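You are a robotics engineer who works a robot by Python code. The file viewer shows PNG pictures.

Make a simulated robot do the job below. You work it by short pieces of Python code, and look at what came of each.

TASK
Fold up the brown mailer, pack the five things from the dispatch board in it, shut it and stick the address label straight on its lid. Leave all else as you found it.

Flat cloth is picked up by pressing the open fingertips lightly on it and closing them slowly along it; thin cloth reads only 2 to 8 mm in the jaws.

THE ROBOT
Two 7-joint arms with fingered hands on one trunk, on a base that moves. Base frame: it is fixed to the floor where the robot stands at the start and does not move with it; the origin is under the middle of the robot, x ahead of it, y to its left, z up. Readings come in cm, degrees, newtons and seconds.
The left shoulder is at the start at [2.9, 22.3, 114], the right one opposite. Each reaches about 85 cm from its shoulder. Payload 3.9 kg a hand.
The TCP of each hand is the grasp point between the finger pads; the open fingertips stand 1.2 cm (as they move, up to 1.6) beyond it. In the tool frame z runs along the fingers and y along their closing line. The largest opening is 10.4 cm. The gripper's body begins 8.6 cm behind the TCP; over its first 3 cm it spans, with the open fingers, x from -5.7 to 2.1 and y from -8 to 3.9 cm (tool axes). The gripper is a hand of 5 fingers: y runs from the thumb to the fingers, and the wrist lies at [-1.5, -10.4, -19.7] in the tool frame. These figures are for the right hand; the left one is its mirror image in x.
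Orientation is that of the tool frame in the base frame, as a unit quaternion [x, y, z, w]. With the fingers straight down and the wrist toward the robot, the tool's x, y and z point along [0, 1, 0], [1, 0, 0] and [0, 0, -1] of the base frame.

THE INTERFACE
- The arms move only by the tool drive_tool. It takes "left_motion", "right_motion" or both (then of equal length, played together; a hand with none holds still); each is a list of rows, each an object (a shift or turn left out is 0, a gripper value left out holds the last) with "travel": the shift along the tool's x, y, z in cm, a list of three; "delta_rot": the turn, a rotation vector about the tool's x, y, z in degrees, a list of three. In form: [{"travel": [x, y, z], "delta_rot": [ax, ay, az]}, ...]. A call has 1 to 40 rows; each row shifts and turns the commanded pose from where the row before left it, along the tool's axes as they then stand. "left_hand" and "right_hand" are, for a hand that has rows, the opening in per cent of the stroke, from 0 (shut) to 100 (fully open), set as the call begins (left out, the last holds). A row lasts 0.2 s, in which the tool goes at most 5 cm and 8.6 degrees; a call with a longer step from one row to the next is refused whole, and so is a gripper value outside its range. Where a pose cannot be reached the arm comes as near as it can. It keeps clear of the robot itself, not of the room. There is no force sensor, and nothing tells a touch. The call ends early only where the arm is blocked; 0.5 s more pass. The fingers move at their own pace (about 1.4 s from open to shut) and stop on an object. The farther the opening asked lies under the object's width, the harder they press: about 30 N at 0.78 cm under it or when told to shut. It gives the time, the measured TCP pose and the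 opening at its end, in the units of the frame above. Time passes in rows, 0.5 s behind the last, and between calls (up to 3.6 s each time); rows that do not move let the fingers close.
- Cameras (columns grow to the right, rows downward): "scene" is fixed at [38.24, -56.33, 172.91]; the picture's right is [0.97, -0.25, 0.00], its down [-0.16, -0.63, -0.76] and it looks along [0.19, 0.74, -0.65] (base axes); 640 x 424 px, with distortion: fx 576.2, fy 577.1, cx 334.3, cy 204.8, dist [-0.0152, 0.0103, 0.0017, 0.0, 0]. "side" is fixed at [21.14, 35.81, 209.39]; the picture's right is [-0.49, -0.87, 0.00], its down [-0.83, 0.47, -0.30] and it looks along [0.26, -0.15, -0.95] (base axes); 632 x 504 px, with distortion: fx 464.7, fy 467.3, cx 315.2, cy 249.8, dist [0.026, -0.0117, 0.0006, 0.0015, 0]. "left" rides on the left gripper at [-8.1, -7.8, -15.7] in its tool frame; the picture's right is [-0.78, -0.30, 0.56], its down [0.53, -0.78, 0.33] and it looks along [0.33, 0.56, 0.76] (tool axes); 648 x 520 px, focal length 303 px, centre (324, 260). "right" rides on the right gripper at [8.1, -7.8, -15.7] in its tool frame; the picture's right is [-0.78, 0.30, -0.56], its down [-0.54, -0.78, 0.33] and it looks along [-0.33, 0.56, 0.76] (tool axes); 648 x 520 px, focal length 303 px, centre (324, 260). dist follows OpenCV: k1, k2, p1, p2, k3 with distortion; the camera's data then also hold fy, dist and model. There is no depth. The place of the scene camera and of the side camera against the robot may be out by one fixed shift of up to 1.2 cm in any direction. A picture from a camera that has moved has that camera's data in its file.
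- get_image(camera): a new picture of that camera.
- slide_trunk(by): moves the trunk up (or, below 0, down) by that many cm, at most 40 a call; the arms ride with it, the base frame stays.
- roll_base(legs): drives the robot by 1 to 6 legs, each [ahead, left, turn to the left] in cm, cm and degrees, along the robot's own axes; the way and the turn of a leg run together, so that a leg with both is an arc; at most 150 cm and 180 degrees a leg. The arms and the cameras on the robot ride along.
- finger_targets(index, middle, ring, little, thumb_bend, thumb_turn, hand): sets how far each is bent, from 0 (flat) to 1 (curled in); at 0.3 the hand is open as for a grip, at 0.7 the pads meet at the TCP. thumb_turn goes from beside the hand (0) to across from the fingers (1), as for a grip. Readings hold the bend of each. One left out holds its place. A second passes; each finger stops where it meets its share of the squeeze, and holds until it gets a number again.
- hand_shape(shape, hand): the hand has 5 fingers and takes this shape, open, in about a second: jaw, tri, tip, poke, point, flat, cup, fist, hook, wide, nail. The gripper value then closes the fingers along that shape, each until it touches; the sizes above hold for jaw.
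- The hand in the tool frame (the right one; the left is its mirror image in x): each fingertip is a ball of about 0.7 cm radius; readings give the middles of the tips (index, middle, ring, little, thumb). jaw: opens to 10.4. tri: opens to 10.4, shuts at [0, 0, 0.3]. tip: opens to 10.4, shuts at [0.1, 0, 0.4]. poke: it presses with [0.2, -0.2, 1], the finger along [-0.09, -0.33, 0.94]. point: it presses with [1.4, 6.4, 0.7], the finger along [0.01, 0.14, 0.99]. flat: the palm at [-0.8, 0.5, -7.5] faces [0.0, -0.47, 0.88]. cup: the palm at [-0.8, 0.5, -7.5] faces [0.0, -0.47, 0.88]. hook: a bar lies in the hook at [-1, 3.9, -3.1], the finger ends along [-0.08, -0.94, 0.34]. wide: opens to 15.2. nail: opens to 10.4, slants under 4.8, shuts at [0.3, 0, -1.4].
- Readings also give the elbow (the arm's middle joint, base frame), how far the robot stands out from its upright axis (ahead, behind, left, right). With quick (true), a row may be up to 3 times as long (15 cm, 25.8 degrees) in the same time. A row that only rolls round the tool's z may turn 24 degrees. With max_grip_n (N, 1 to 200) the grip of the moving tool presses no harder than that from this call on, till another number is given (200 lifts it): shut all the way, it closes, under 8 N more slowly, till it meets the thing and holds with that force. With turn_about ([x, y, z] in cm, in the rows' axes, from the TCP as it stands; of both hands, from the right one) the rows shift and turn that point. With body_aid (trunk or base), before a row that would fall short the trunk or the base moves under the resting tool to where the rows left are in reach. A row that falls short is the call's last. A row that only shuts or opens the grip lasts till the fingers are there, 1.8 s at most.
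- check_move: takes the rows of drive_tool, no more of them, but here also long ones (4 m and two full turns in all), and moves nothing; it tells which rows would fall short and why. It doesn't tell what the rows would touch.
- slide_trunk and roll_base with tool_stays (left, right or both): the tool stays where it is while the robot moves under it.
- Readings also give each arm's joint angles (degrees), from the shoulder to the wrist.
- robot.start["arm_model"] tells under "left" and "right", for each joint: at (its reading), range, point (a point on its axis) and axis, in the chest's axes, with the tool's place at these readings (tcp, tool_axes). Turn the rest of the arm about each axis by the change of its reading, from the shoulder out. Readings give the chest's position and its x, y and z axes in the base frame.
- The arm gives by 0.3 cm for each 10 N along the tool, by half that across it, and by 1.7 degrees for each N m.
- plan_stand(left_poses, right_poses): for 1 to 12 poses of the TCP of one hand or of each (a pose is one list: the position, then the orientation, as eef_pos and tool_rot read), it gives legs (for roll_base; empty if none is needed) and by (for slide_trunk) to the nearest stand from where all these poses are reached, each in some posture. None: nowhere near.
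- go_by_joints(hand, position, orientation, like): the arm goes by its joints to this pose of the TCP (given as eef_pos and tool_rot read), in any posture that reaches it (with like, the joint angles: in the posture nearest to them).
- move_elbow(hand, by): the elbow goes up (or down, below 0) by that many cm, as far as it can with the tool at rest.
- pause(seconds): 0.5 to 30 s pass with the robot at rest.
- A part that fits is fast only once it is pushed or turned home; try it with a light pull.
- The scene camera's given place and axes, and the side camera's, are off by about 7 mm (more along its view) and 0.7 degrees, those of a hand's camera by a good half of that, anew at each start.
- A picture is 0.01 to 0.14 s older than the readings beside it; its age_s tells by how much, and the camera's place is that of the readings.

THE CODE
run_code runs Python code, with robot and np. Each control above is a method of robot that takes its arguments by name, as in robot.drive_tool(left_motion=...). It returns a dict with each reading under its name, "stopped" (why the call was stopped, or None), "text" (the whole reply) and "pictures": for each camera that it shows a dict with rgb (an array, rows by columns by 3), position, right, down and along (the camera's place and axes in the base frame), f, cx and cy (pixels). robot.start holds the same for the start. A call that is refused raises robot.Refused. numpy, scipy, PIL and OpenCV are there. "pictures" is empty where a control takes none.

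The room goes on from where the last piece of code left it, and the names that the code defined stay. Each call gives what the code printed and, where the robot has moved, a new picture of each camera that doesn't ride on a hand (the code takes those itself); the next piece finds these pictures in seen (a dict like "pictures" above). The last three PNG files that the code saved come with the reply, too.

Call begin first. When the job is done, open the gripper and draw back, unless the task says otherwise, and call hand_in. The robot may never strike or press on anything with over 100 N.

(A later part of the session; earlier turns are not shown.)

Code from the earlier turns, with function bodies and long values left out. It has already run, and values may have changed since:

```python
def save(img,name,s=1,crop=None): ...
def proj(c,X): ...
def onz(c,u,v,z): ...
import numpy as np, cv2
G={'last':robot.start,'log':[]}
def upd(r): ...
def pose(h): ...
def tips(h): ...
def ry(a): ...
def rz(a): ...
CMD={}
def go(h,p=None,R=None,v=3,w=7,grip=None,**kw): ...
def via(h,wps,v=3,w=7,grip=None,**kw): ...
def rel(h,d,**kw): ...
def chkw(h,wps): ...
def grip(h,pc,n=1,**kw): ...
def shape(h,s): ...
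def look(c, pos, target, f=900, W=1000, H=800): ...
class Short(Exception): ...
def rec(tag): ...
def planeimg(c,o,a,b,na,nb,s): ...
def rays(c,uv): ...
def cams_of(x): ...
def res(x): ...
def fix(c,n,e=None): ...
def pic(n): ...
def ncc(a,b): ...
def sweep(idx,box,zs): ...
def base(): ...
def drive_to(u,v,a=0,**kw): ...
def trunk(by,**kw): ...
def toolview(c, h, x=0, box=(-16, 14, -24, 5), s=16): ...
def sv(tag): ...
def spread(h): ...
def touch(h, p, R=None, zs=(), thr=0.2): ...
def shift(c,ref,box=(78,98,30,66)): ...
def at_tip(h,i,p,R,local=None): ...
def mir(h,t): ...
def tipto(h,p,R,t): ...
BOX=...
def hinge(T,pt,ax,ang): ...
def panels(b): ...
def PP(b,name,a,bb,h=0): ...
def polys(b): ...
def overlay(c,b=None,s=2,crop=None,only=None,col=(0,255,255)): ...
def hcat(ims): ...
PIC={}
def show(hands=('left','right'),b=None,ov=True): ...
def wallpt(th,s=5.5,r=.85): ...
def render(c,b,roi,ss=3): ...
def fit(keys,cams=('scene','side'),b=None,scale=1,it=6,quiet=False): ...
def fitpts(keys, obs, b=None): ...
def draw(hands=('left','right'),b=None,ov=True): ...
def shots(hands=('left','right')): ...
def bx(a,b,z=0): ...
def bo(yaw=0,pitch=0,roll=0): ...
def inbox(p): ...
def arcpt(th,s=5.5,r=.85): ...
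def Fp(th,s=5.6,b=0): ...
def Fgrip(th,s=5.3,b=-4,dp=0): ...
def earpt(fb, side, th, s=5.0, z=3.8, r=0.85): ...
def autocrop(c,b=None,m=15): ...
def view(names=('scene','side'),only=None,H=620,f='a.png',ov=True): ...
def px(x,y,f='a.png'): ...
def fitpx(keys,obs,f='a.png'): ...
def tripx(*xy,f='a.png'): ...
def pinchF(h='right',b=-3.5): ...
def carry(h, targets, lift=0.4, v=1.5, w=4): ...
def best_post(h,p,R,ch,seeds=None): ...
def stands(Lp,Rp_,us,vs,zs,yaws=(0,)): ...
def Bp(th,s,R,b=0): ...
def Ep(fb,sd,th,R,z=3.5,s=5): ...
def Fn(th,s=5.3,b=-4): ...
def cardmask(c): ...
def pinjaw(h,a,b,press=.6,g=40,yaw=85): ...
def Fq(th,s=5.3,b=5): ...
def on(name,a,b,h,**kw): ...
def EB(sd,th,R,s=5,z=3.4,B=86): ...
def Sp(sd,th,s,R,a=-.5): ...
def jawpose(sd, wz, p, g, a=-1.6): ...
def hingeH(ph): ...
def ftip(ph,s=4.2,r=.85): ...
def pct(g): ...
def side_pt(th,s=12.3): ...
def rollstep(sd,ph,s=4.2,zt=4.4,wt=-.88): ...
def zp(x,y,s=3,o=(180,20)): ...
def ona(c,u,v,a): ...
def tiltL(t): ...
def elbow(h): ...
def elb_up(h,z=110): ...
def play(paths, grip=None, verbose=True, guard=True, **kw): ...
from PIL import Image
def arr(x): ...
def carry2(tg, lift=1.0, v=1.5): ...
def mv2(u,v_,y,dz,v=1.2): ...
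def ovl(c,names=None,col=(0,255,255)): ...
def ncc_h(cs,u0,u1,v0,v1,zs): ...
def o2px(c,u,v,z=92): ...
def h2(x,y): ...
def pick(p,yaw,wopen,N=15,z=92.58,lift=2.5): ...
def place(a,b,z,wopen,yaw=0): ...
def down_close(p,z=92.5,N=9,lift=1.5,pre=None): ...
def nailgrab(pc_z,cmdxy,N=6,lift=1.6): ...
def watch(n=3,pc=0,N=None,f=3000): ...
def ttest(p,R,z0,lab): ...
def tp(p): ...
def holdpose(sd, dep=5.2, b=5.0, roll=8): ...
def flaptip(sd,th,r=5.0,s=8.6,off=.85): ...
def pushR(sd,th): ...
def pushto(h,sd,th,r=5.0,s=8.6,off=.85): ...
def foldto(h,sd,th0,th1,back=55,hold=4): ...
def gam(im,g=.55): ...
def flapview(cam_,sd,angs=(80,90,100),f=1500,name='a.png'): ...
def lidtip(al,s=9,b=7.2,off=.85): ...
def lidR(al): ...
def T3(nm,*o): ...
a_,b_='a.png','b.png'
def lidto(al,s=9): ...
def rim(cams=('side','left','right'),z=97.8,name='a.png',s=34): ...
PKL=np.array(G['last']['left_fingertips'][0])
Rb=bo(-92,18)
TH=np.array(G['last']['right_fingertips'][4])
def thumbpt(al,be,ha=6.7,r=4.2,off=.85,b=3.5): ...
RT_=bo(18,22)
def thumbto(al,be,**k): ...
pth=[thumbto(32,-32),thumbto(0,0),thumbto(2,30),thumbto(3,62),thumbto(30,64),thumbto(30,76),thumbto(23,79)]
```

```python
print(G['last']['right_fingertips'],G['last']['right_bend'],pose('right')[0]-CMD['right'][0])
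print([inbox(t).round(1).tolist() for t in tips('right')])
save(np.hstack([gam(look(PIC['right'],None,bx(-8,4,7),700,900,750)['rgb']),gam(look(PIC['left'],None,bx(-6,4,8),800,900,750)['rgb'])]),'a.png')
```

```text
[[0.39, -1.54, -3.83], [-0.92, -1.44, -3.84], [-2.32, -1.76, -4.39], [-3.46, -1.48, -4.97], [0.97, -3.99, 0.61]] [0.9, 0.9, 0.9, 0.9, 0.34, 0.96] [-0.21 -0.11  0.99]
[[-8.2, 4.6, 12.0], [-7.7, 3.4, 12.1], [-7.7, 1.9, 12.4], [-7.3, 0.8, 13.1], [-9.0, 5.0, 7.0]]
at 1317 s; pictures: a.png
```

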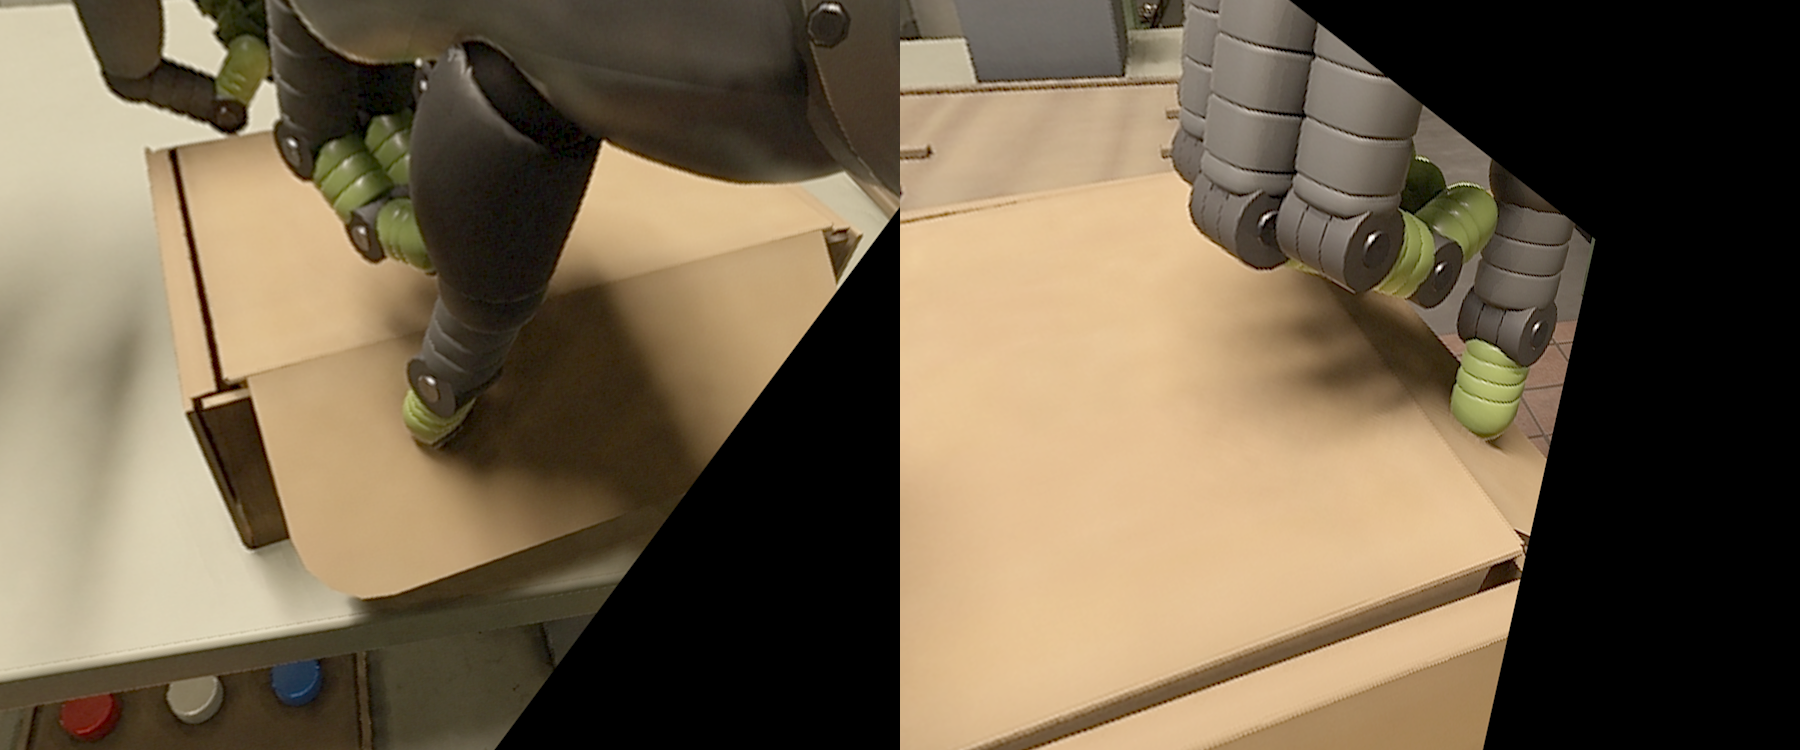

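```python
TH=np.array(G['last']['right_fingertips'][4])
go('right',*thumbto(2.5,42,r=4.3,off=.95),v=.3); print(inbox(tips('right')[4]),G['last']['right_fingertips'][4])
TH=np.array(G['last']['right_fingertips'][4])
via('right',[thumbto(al,be,r=4.3) for al,be in ((3,52),(3.5,63))],v=.3,w=4); print(inbox(tips('right')[4]),inbox(thumbpt(3.5,63,r=4.3)),G['last']['right_fingertips'][4])
BOX.update(lid=88-3.5,tuck=66)
shots(); view(['scene','side','left','right'],f='b.png')
save(np.hstack([gam(look(PIC['right'],None,bx(-8,4,7),700,900,750)['rgb']),gam(look(PIC['left'],None,bx(-6,4,8),800,900,750)['rgb'])]),'a.png')
```

```text
right at [49.75 43.77 98.84] err [-0.16 -0.32  0.36] rot 0.3 w 3.54 marg 29
[-10.93   3.37   6.29] [1.11, -3.96, 0.56]
right at [50.77 44.15 98.15] err [-0.32 -0.02  0.77] rot 0.6 w 3.7 marg 32
[-10.23   3.54   5.49] [-9.53  3.5   4.83] [1.22, -4.34, 0.56]
at 1320 s; pictures: scene, side, b.png, a.png
```

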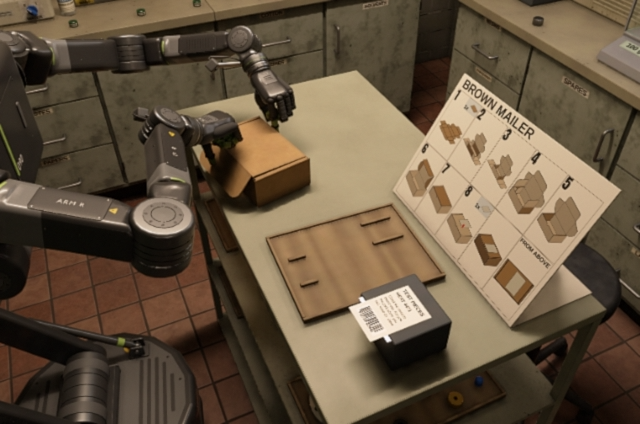

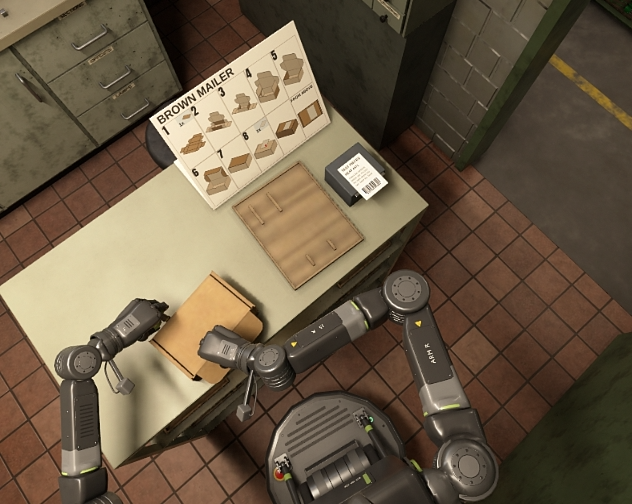

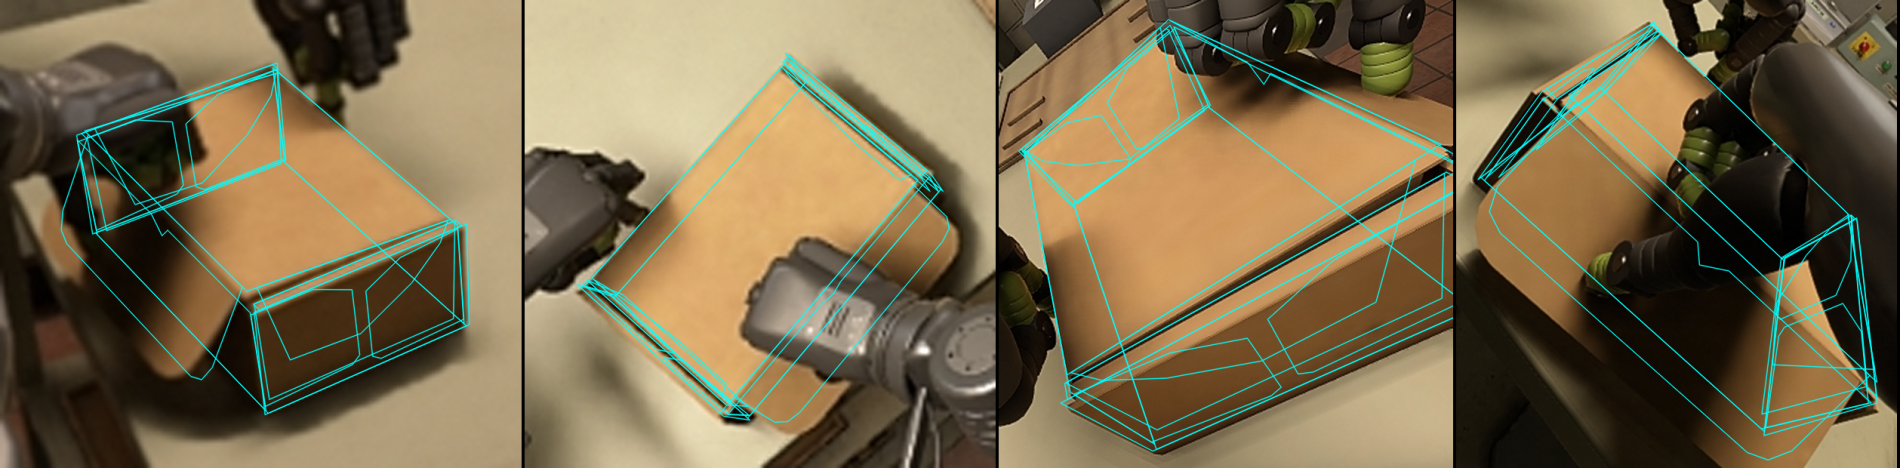

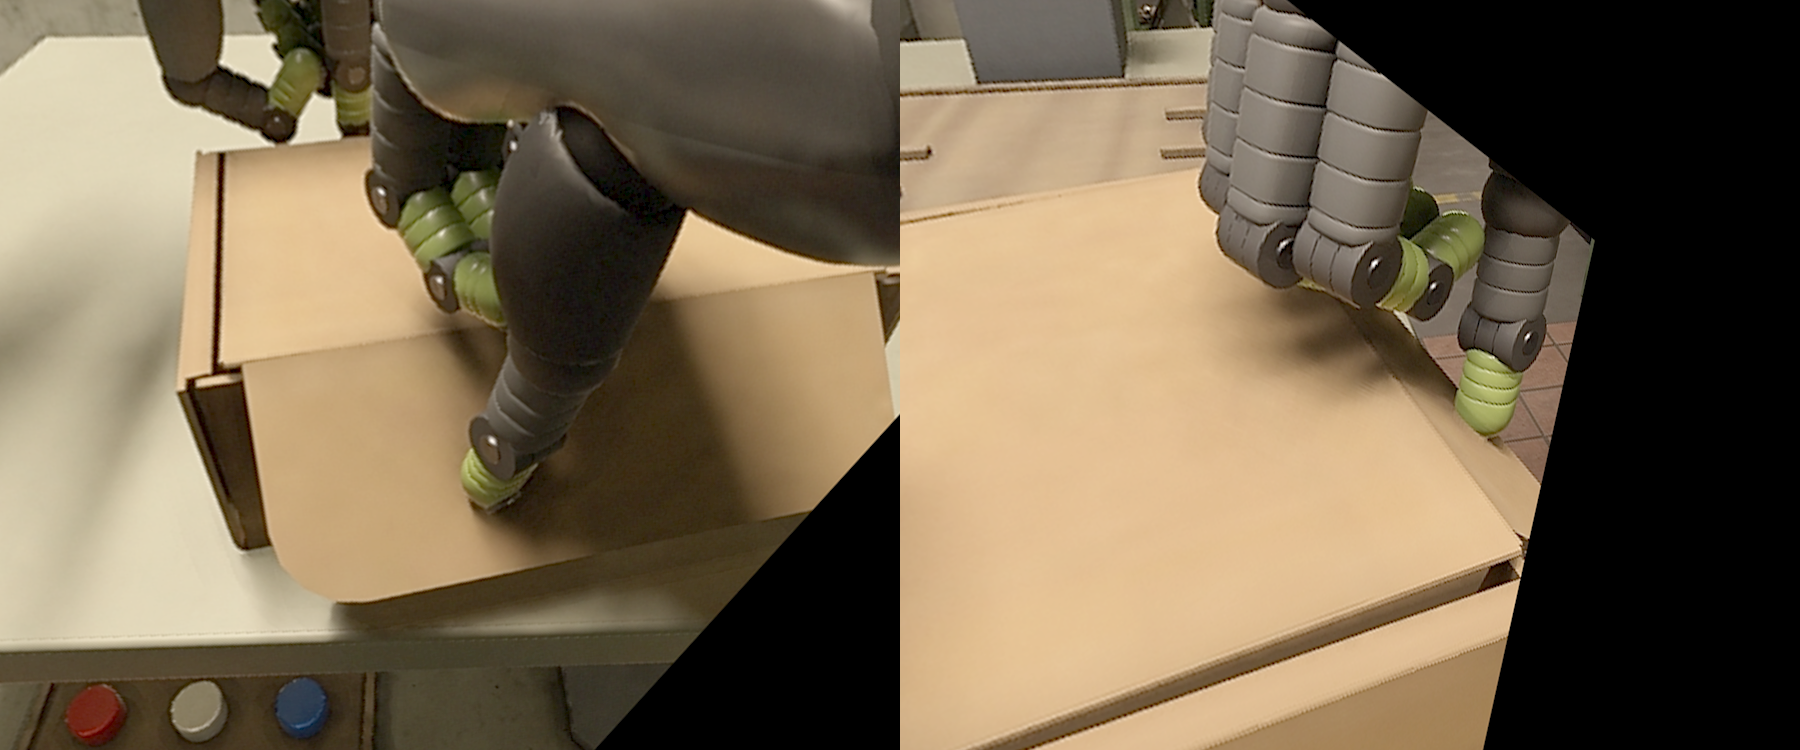

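```python
OFFS=thumbpt(3.5,63,r=4.3)-tips('right')[4]; OFFS*=0
def tservo(al,be,it=2,v=.3,lim=1.6,**k):
    global OFFS
    tg=thumbpt(al,be,**k)
    for i in range(it):
        go('right',tg+OFFS-RT_@TH,RT_,v=v,verbose=False)
        e=tg-tips('right')[4]
        if np.linalg.norm(e)<.2: break
        if i<it-1:
            OFFS=OFFS+.8*e; n=np.linalg.norm(OFFS); OFFS*=min(1,lim/n)
    print((al,be),'tip',inbox(tips('right')[4]).round(2),'target',inbox(tg).round(2),'offs',(rz(-BOX['yaw'])@OFFS).round(2),'L',inbox(tips('left')[0]).round(2))
def peek(al,be):
    BOX.update(lid=180-BOX['B']-al,tuck=al+be); shots(); view(['scene','side'],f='b.png',only=('lid','tuck','F'))
    save(np.hstack([gam(look(PIC['right'],None,bx(-7,4,8),700,900,750)['rgb']),gam(look(PIC['left'],None,bx(-6,6,9),700,900,750)['rgb'])]),'a.png')
tservo(4,64,r=4.3,it=3)
tservo(9,65,r=4.3); tservo(15,66,r=4.3)
peek(15,66)
```

```text
(4, 64) tip [-9.94  3.31  5.1 ] target [-9.47  3.5   4.9 ] offs [ 1.12 -0.02 -0.68] L [7.16 4.46 6.03]
(9, 65) tip [-9.24  3.29  5.77] target [-9.27  3.5   6.03] offs [ 1.47  0.05 -0.14] L [7.54 4.68 6.08]
(15, 66) tip [-8.49  3.25  7.39] target [-8.91  3.5   7.37] offs [ 1.05  0.32 -0.11] L [7.53 4.53 6.06]
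at 1327 s; pictures: scene, side, b.png, a.png
```

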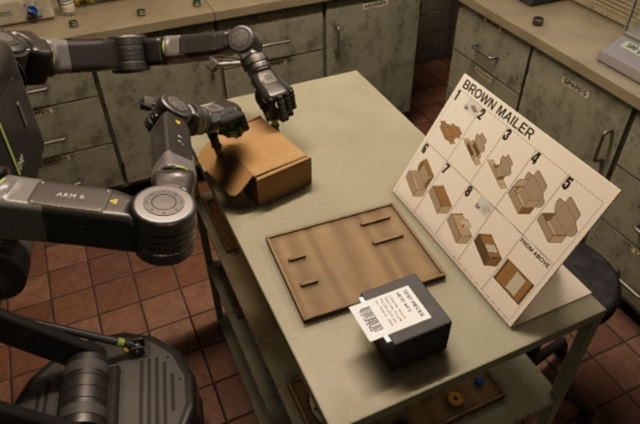

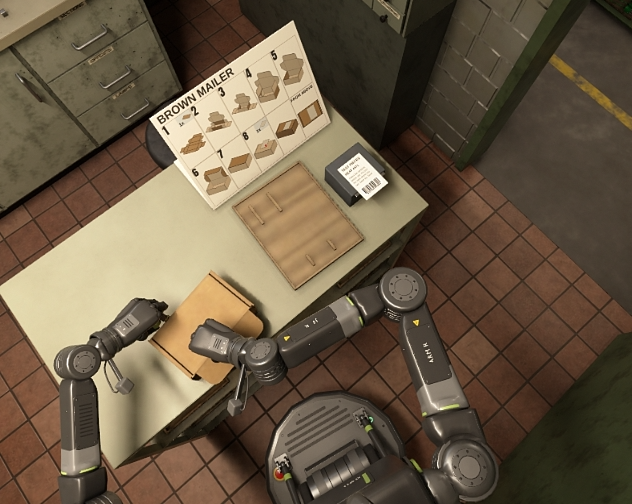

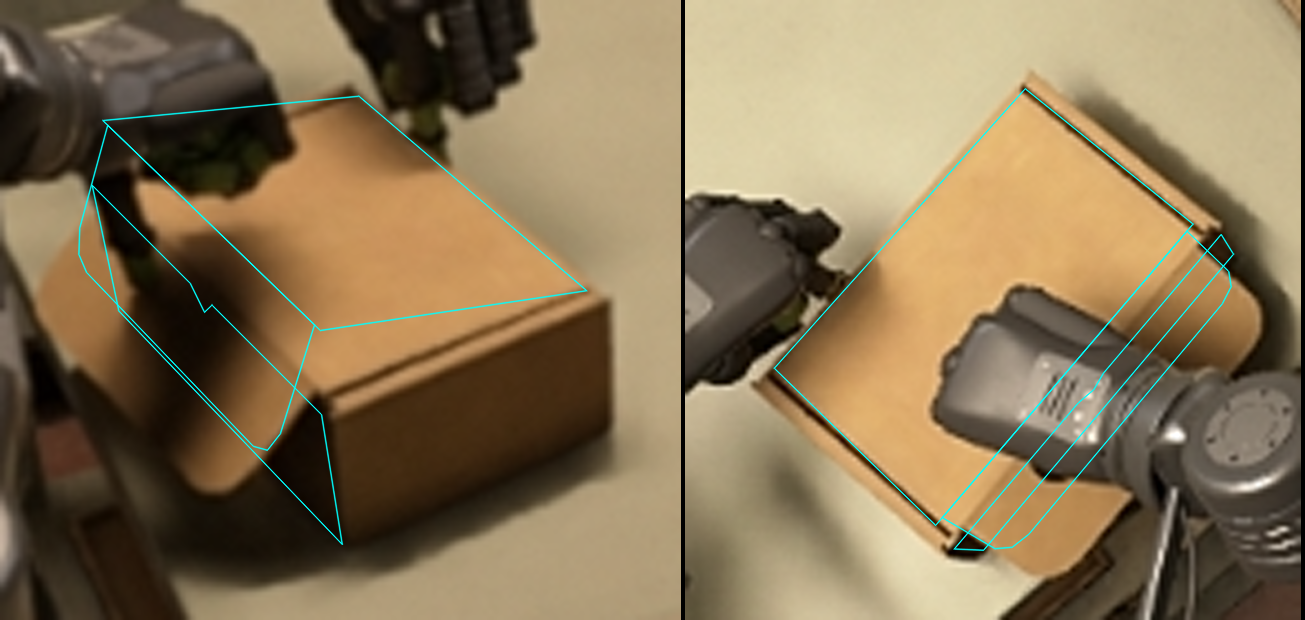

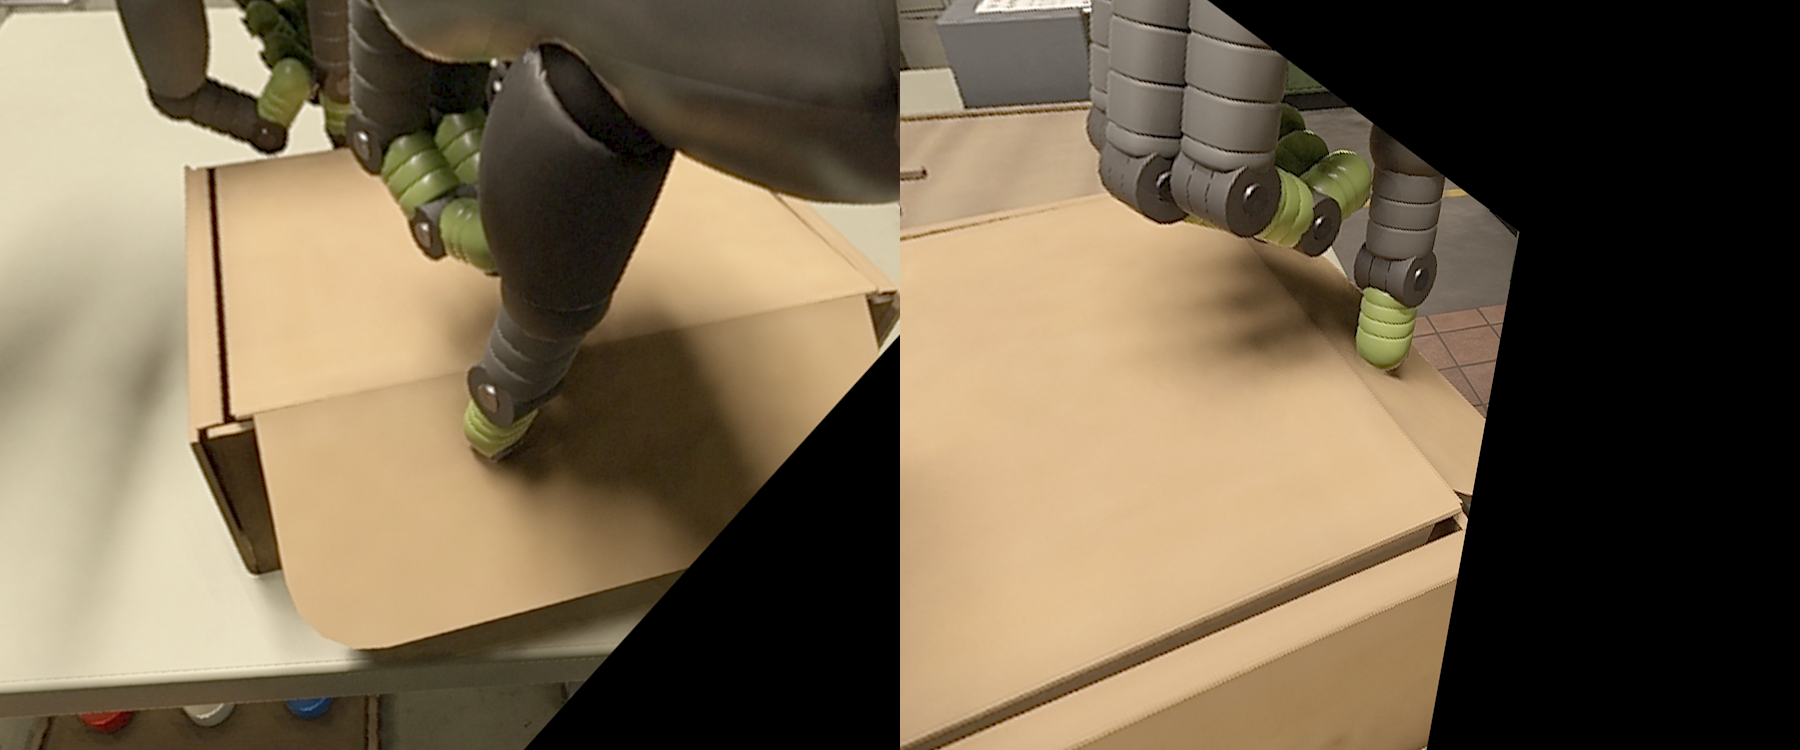

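```python
OFFS=rz(BOX['yaw'])@np.array([.3,.2,-.3])
tservo(2,42,r=3.4,it=1); 
OFFS=rz(BOX['yaw'])@np.array([.8,.1,-.6])
tservo(3,56,r=3.6,it=1); tservo(4.5,68,r=3.6,it=2,lim=1.8); tservo(6,76,r=3.6,it=3,lim=1.9)
peek(6,76)
```

```text
(2, 42) tip [-9.71  3.4   6.35] target [-9.94  3.5   6.28] offs [ 0.3  0.2 -0.3] L [7.49 4.52 6.06]
(3, 56) tip [-9.21  3.35  5.93] target [-9.55  3.5   5.65] offs [ 0.8  0.1 -0.6] L [7.47 4.54 6.09]
(4.5, 68) tip [-9.13  3.42  5.93] target [-8.94  3.5   5.49] offs [ 0.99  0.25 -0.76] L [7.37 4.43 6.09]
(6, 76) tip [-9.05  3.33  5.82] target [-8.47  3.5   5.58] offs [ 1.64  0.32 -0.91] L [7.36 4.34 6.24]
at 1334 s; pictures: scene, side, b.png, a.png
```

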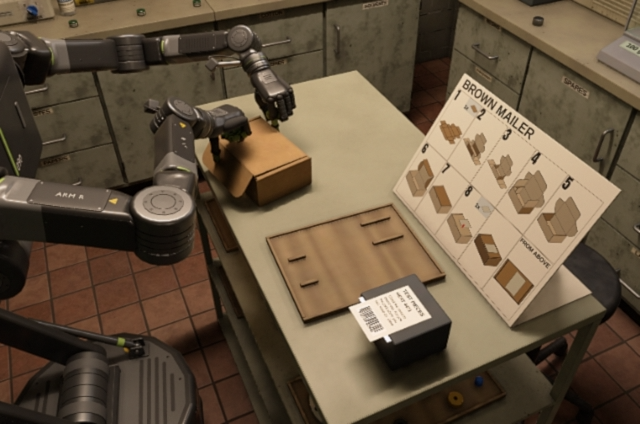

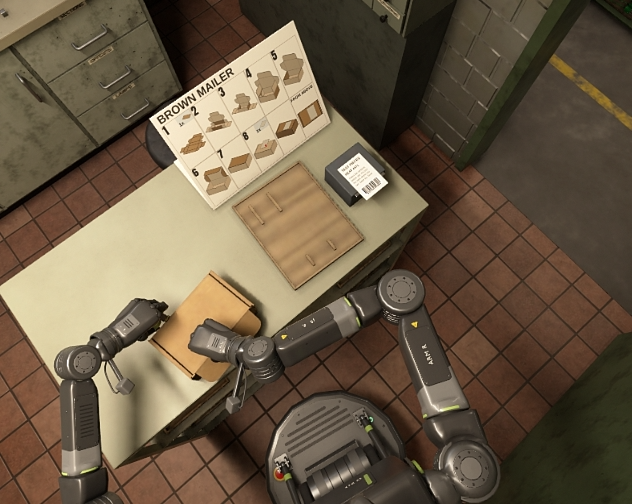

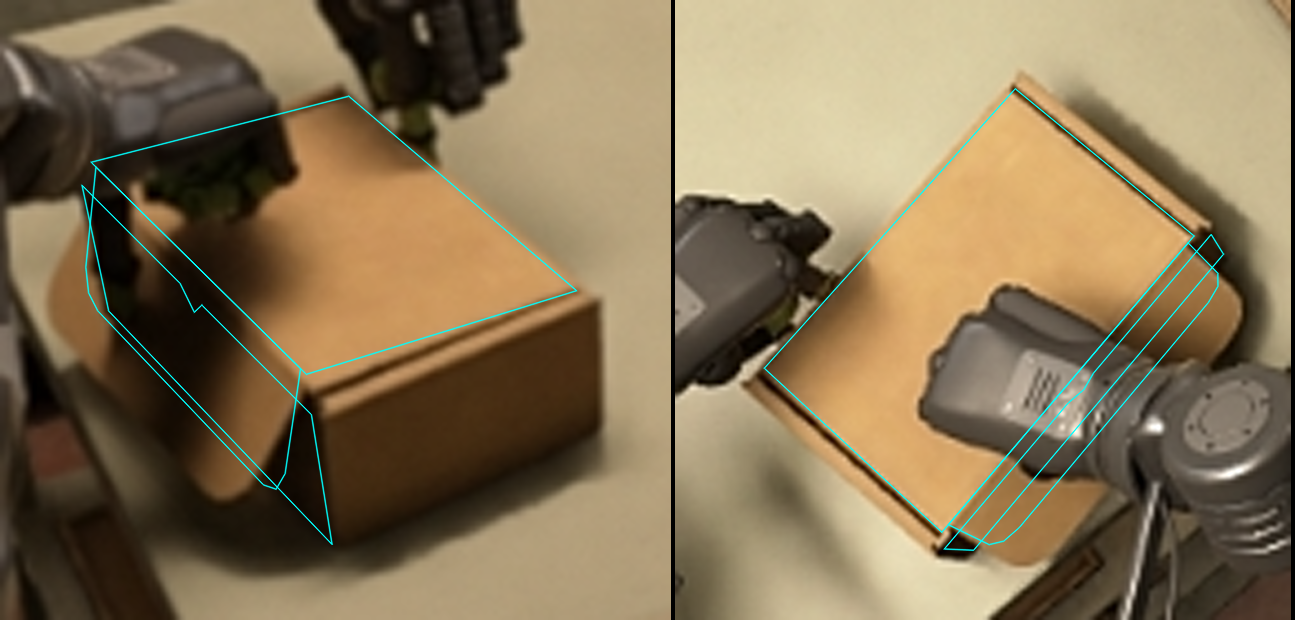

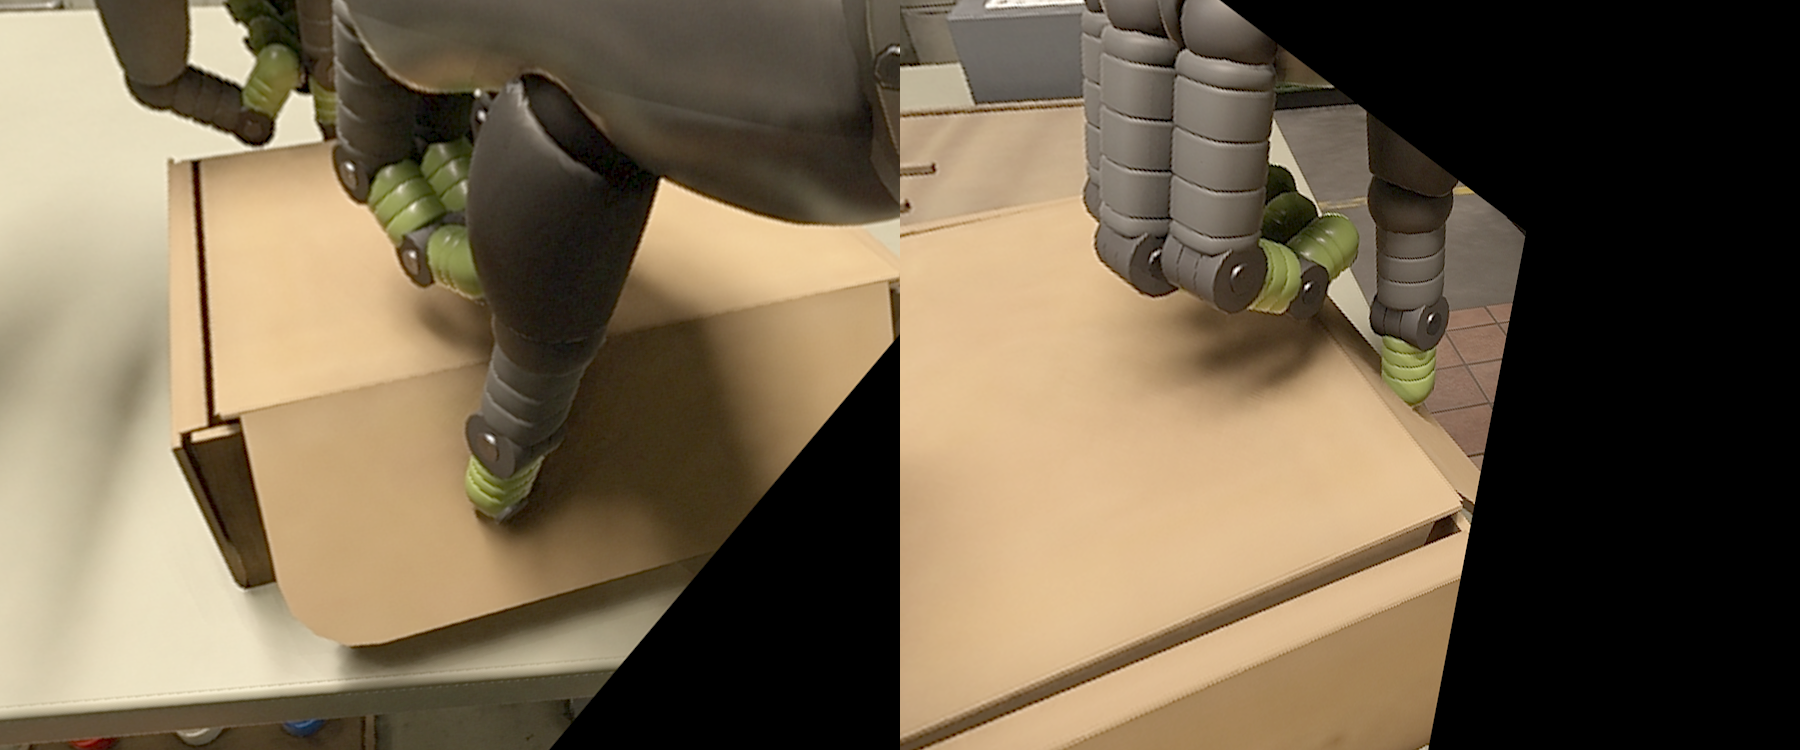

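```python
def corner_imgs(): 
    return gam(look(pic('left'),None,bx(-6,9,8.5),800,460,420)['rgb'])
ims=[corner_imgs()]
for i in range(3):
    rel('right',rz(BOX['yaw'])@np.array([.1,0,.7]),v=.2,verbose=False)
    print(inbox(tips('right')[4]).round(2),G['last']['right_fingertips'][4],(rz(-BOX['yaw'])@(pose('right')[0]-CMD['right'][0])).round(2),'L',inbox(tips('left')[0]).round(2)); ims.append(corner_imgs())
save(np.hstack(ims),'a.png')
```

```text
[-9.13  3.42  5.82] [1.33, -5.63, 0.34] [-0.72 -0.1   0.73] L [7.34 4.43 6.06]
[-8.87  3.25  5.85] [1.33, -5.63, 0.34] [-0.59 -0.28  0.12] L [7.55 4.47 5.94]
[-8.43  3.46  6.63] [1.34, -5.5, 0.3] [-0.35 -0.11  0.12] L [7.56 4.47 5.94]
at 1338 s; pictures: scene, side, a.png
```

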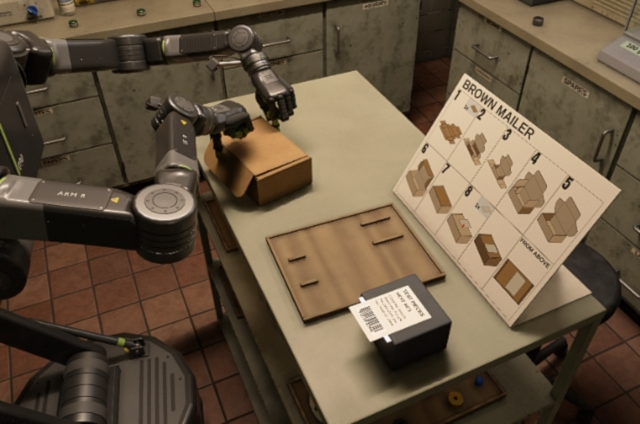

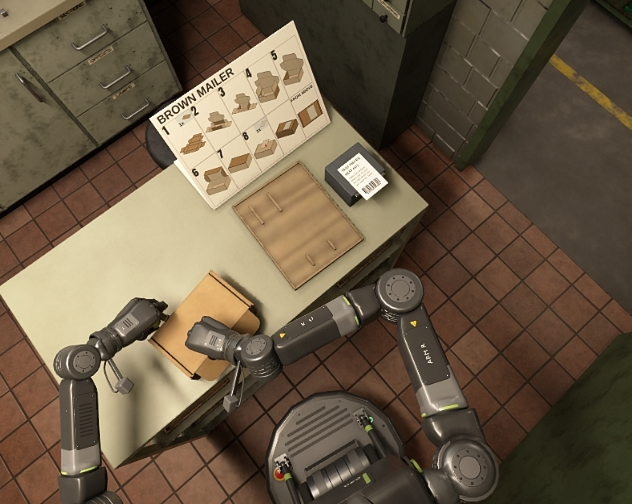

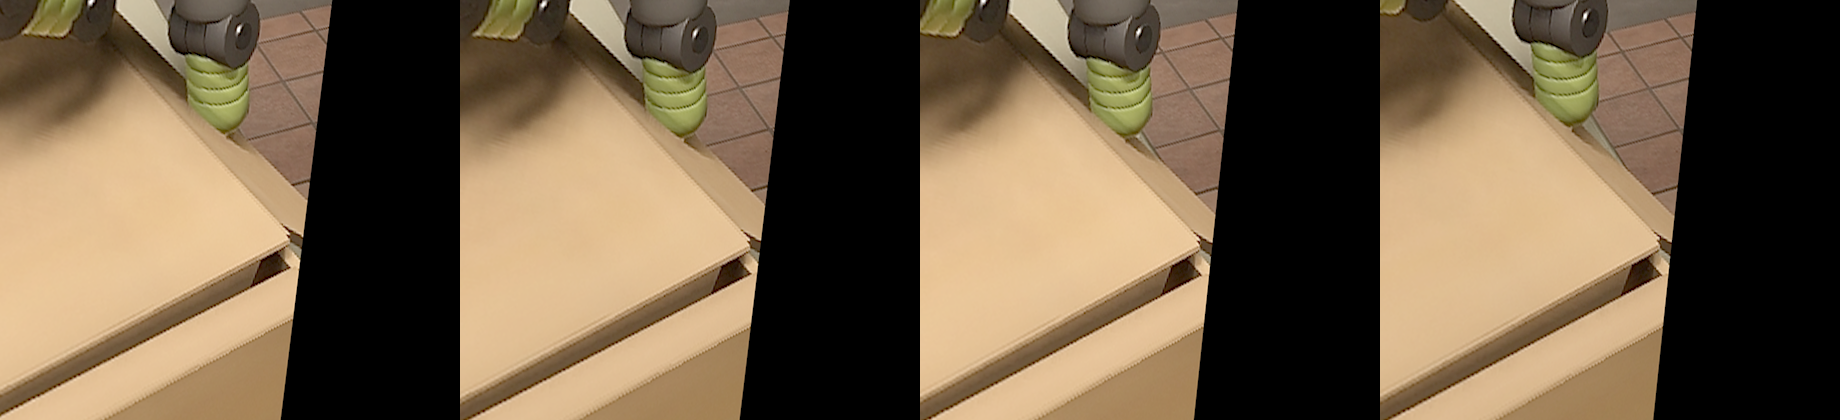

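```python
OFFS=np.zeros(3); TH=np.array([1.2,-4.8,.45])
via('right',[thumbto(al,be,r=3.6) for al,be in ((4,45),(6,28),(14,14),(25,0),(36,-15))],v=.6)
rel('right',(-1,0,3),v=1)
shape('right','jaw'); grip('right',100,6)
go('right',bx(-12,0,23),bo(14,16),v=1.5)
print(G['last']['right_fingertips']); shots()
BOX.update(lid=88-23,tuck=35)
view(['scene','side','left','right'],f='b.png',only=('lid','tuck','F'))
view(['scene','left'],H=900,ov=False); save(gam(np.array(Image.open('a.png')),.7),'a.png')
```

```text
right at [ 53.58  44.61 110.16] err [-0.24 -0.27  0.23] rot 0.2 w 3.59 marg 37
right at [ 52.6   44.72 113.26] err [-0.22 -0.16  0.33] rot 0.2 w 3.59 marg 36
right at [ 52.62  44.71 113.24] err [-0.2  -0.17  0.31] rot 0.2 w 10.24 marg 36
right at [ 45.65  39.2  113.66] err [-0.12 -0.35  0.11] rot 0.3 w 10.24 marg 22
[[0.6, 5.84, 0.32], [-1.06, 5.92, 0.4], [-2.73, 5.85, -0.01], [-4.38, 5.73, -1.86], [0.02, -5.93, 0.14]]
at 1349 s; pictures: scene, side, b.png, a.png
```

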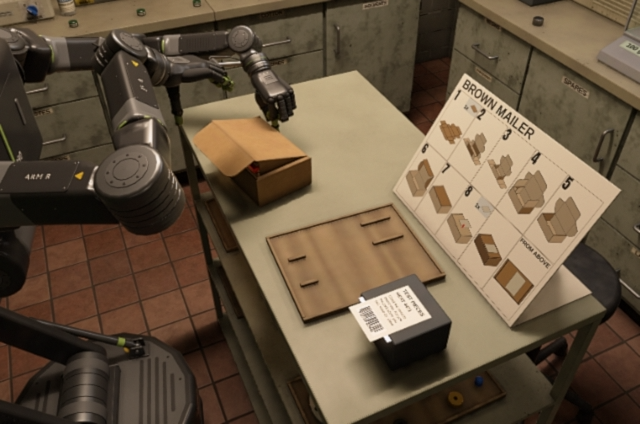

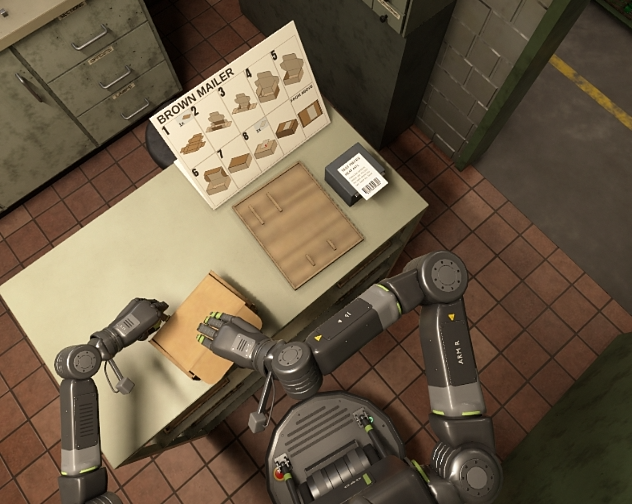

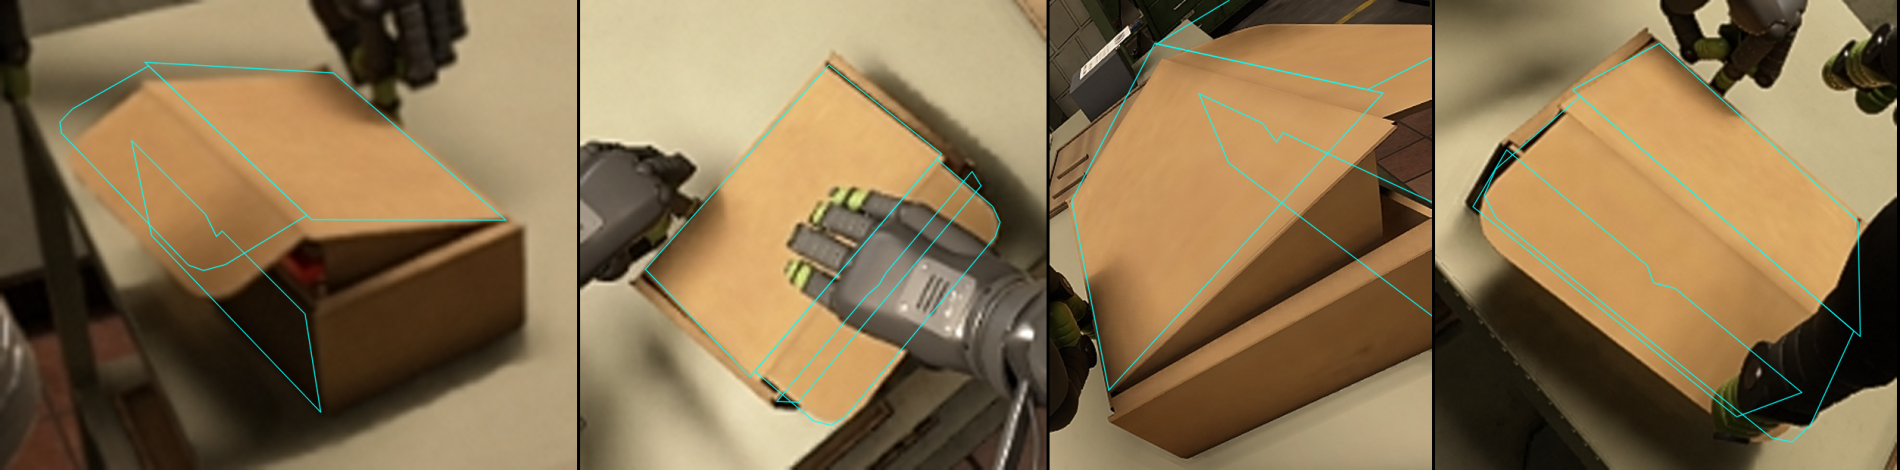

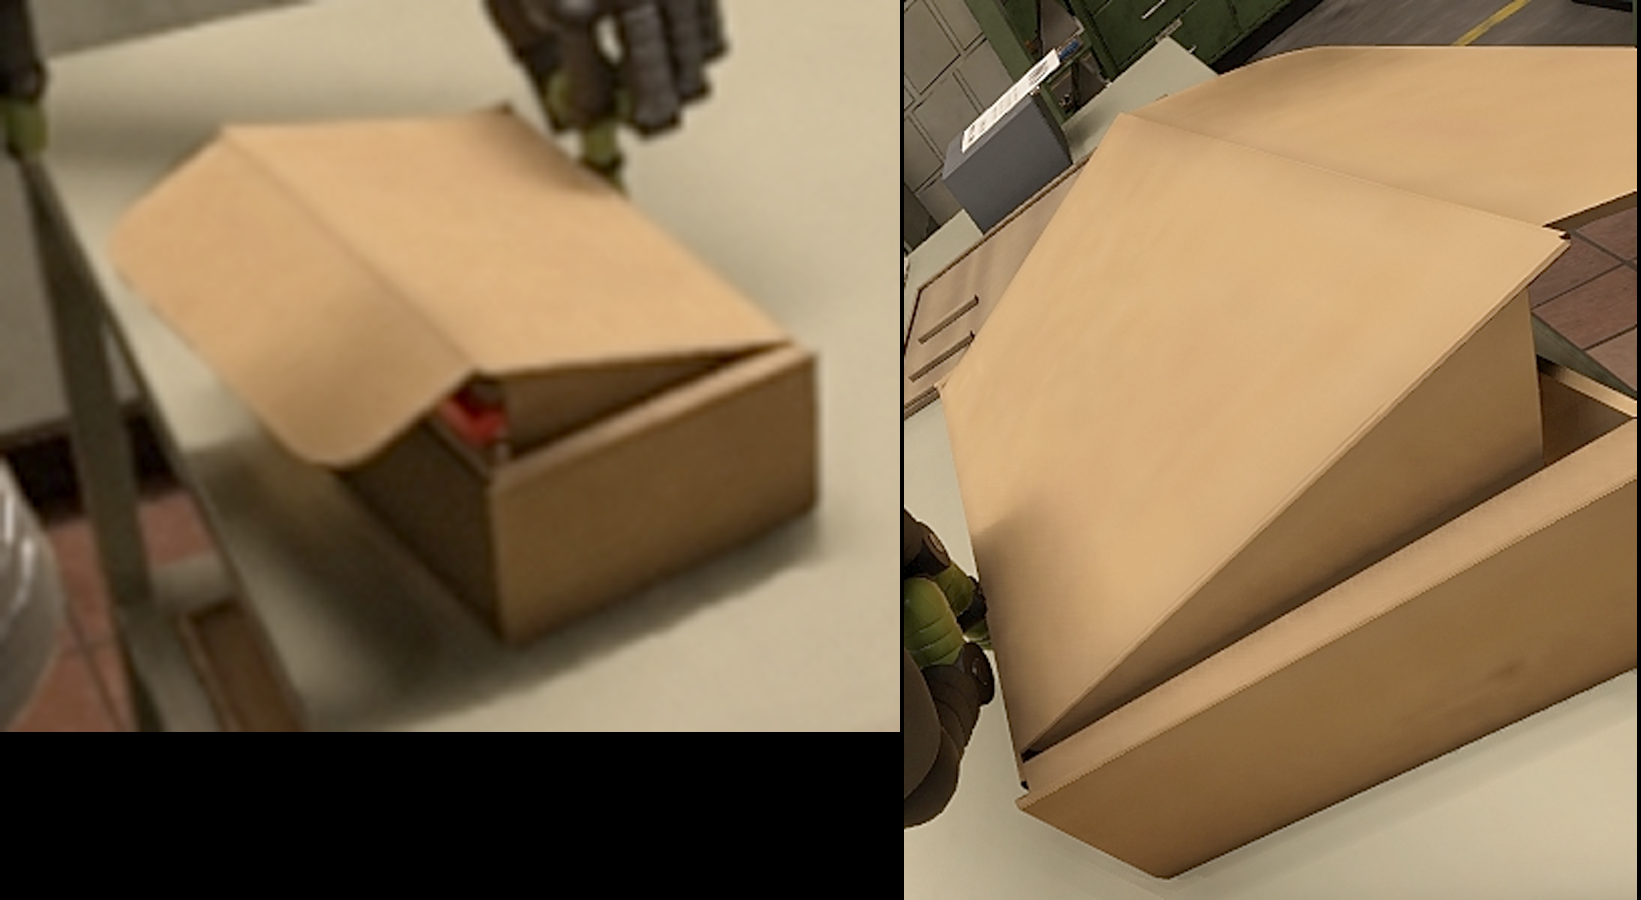

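```python
fitpx(['u','v','yaw','lid'],[('lid',27.82,9.78,225,130),('lid',27.82,-9.78,482,372),('lid',27.82,-9.78,1120,115),('lid',27.82,9.78,1568,237),('lid',14.27,9.78,1025,750),('lid',14.27,-9.78,945,388),('lid',14.27,-9.78,790,342)])
def tuckview(ts,name='a.png'):
    out=[]
    for n,f in (('scene',4200),('right',700),('side',4500)):
        Lk=look(PIC[n],None,PP(BOX,'tuck',31,0,0),f,630,700); im=gam(Lk['rgb'],.7).copy()
        for t,col in zip(ts,[(255,0,0),(0,255,255),(0,255,0)]):
            cv2.polylines(im,[np.round(proj(Lk,polys(dict(BOX,tuck=t))['tuck'])*16).astype(np.int32)],True,col,1,cv2.LINE_AA,4)
        out.append(im)
    save(np.hstack(out),name)
tuckview((28,36,44)); print(inbox(PP(BOX,'lid',14.27,0,0)),inbox(PP(BOX,'lid',27.82,0,0)),inbox(tips('left')[0]))
```

```text
fit {'u': 57.8, 'v': 41.79, 'yaw': 12.19, 'lid': 71.0} 4.6
[6.61 0.   7.4 ] [-6.35  0.   11.36] [7.34 4.33 5.97]
at 1349 s; pictures: a.png
```

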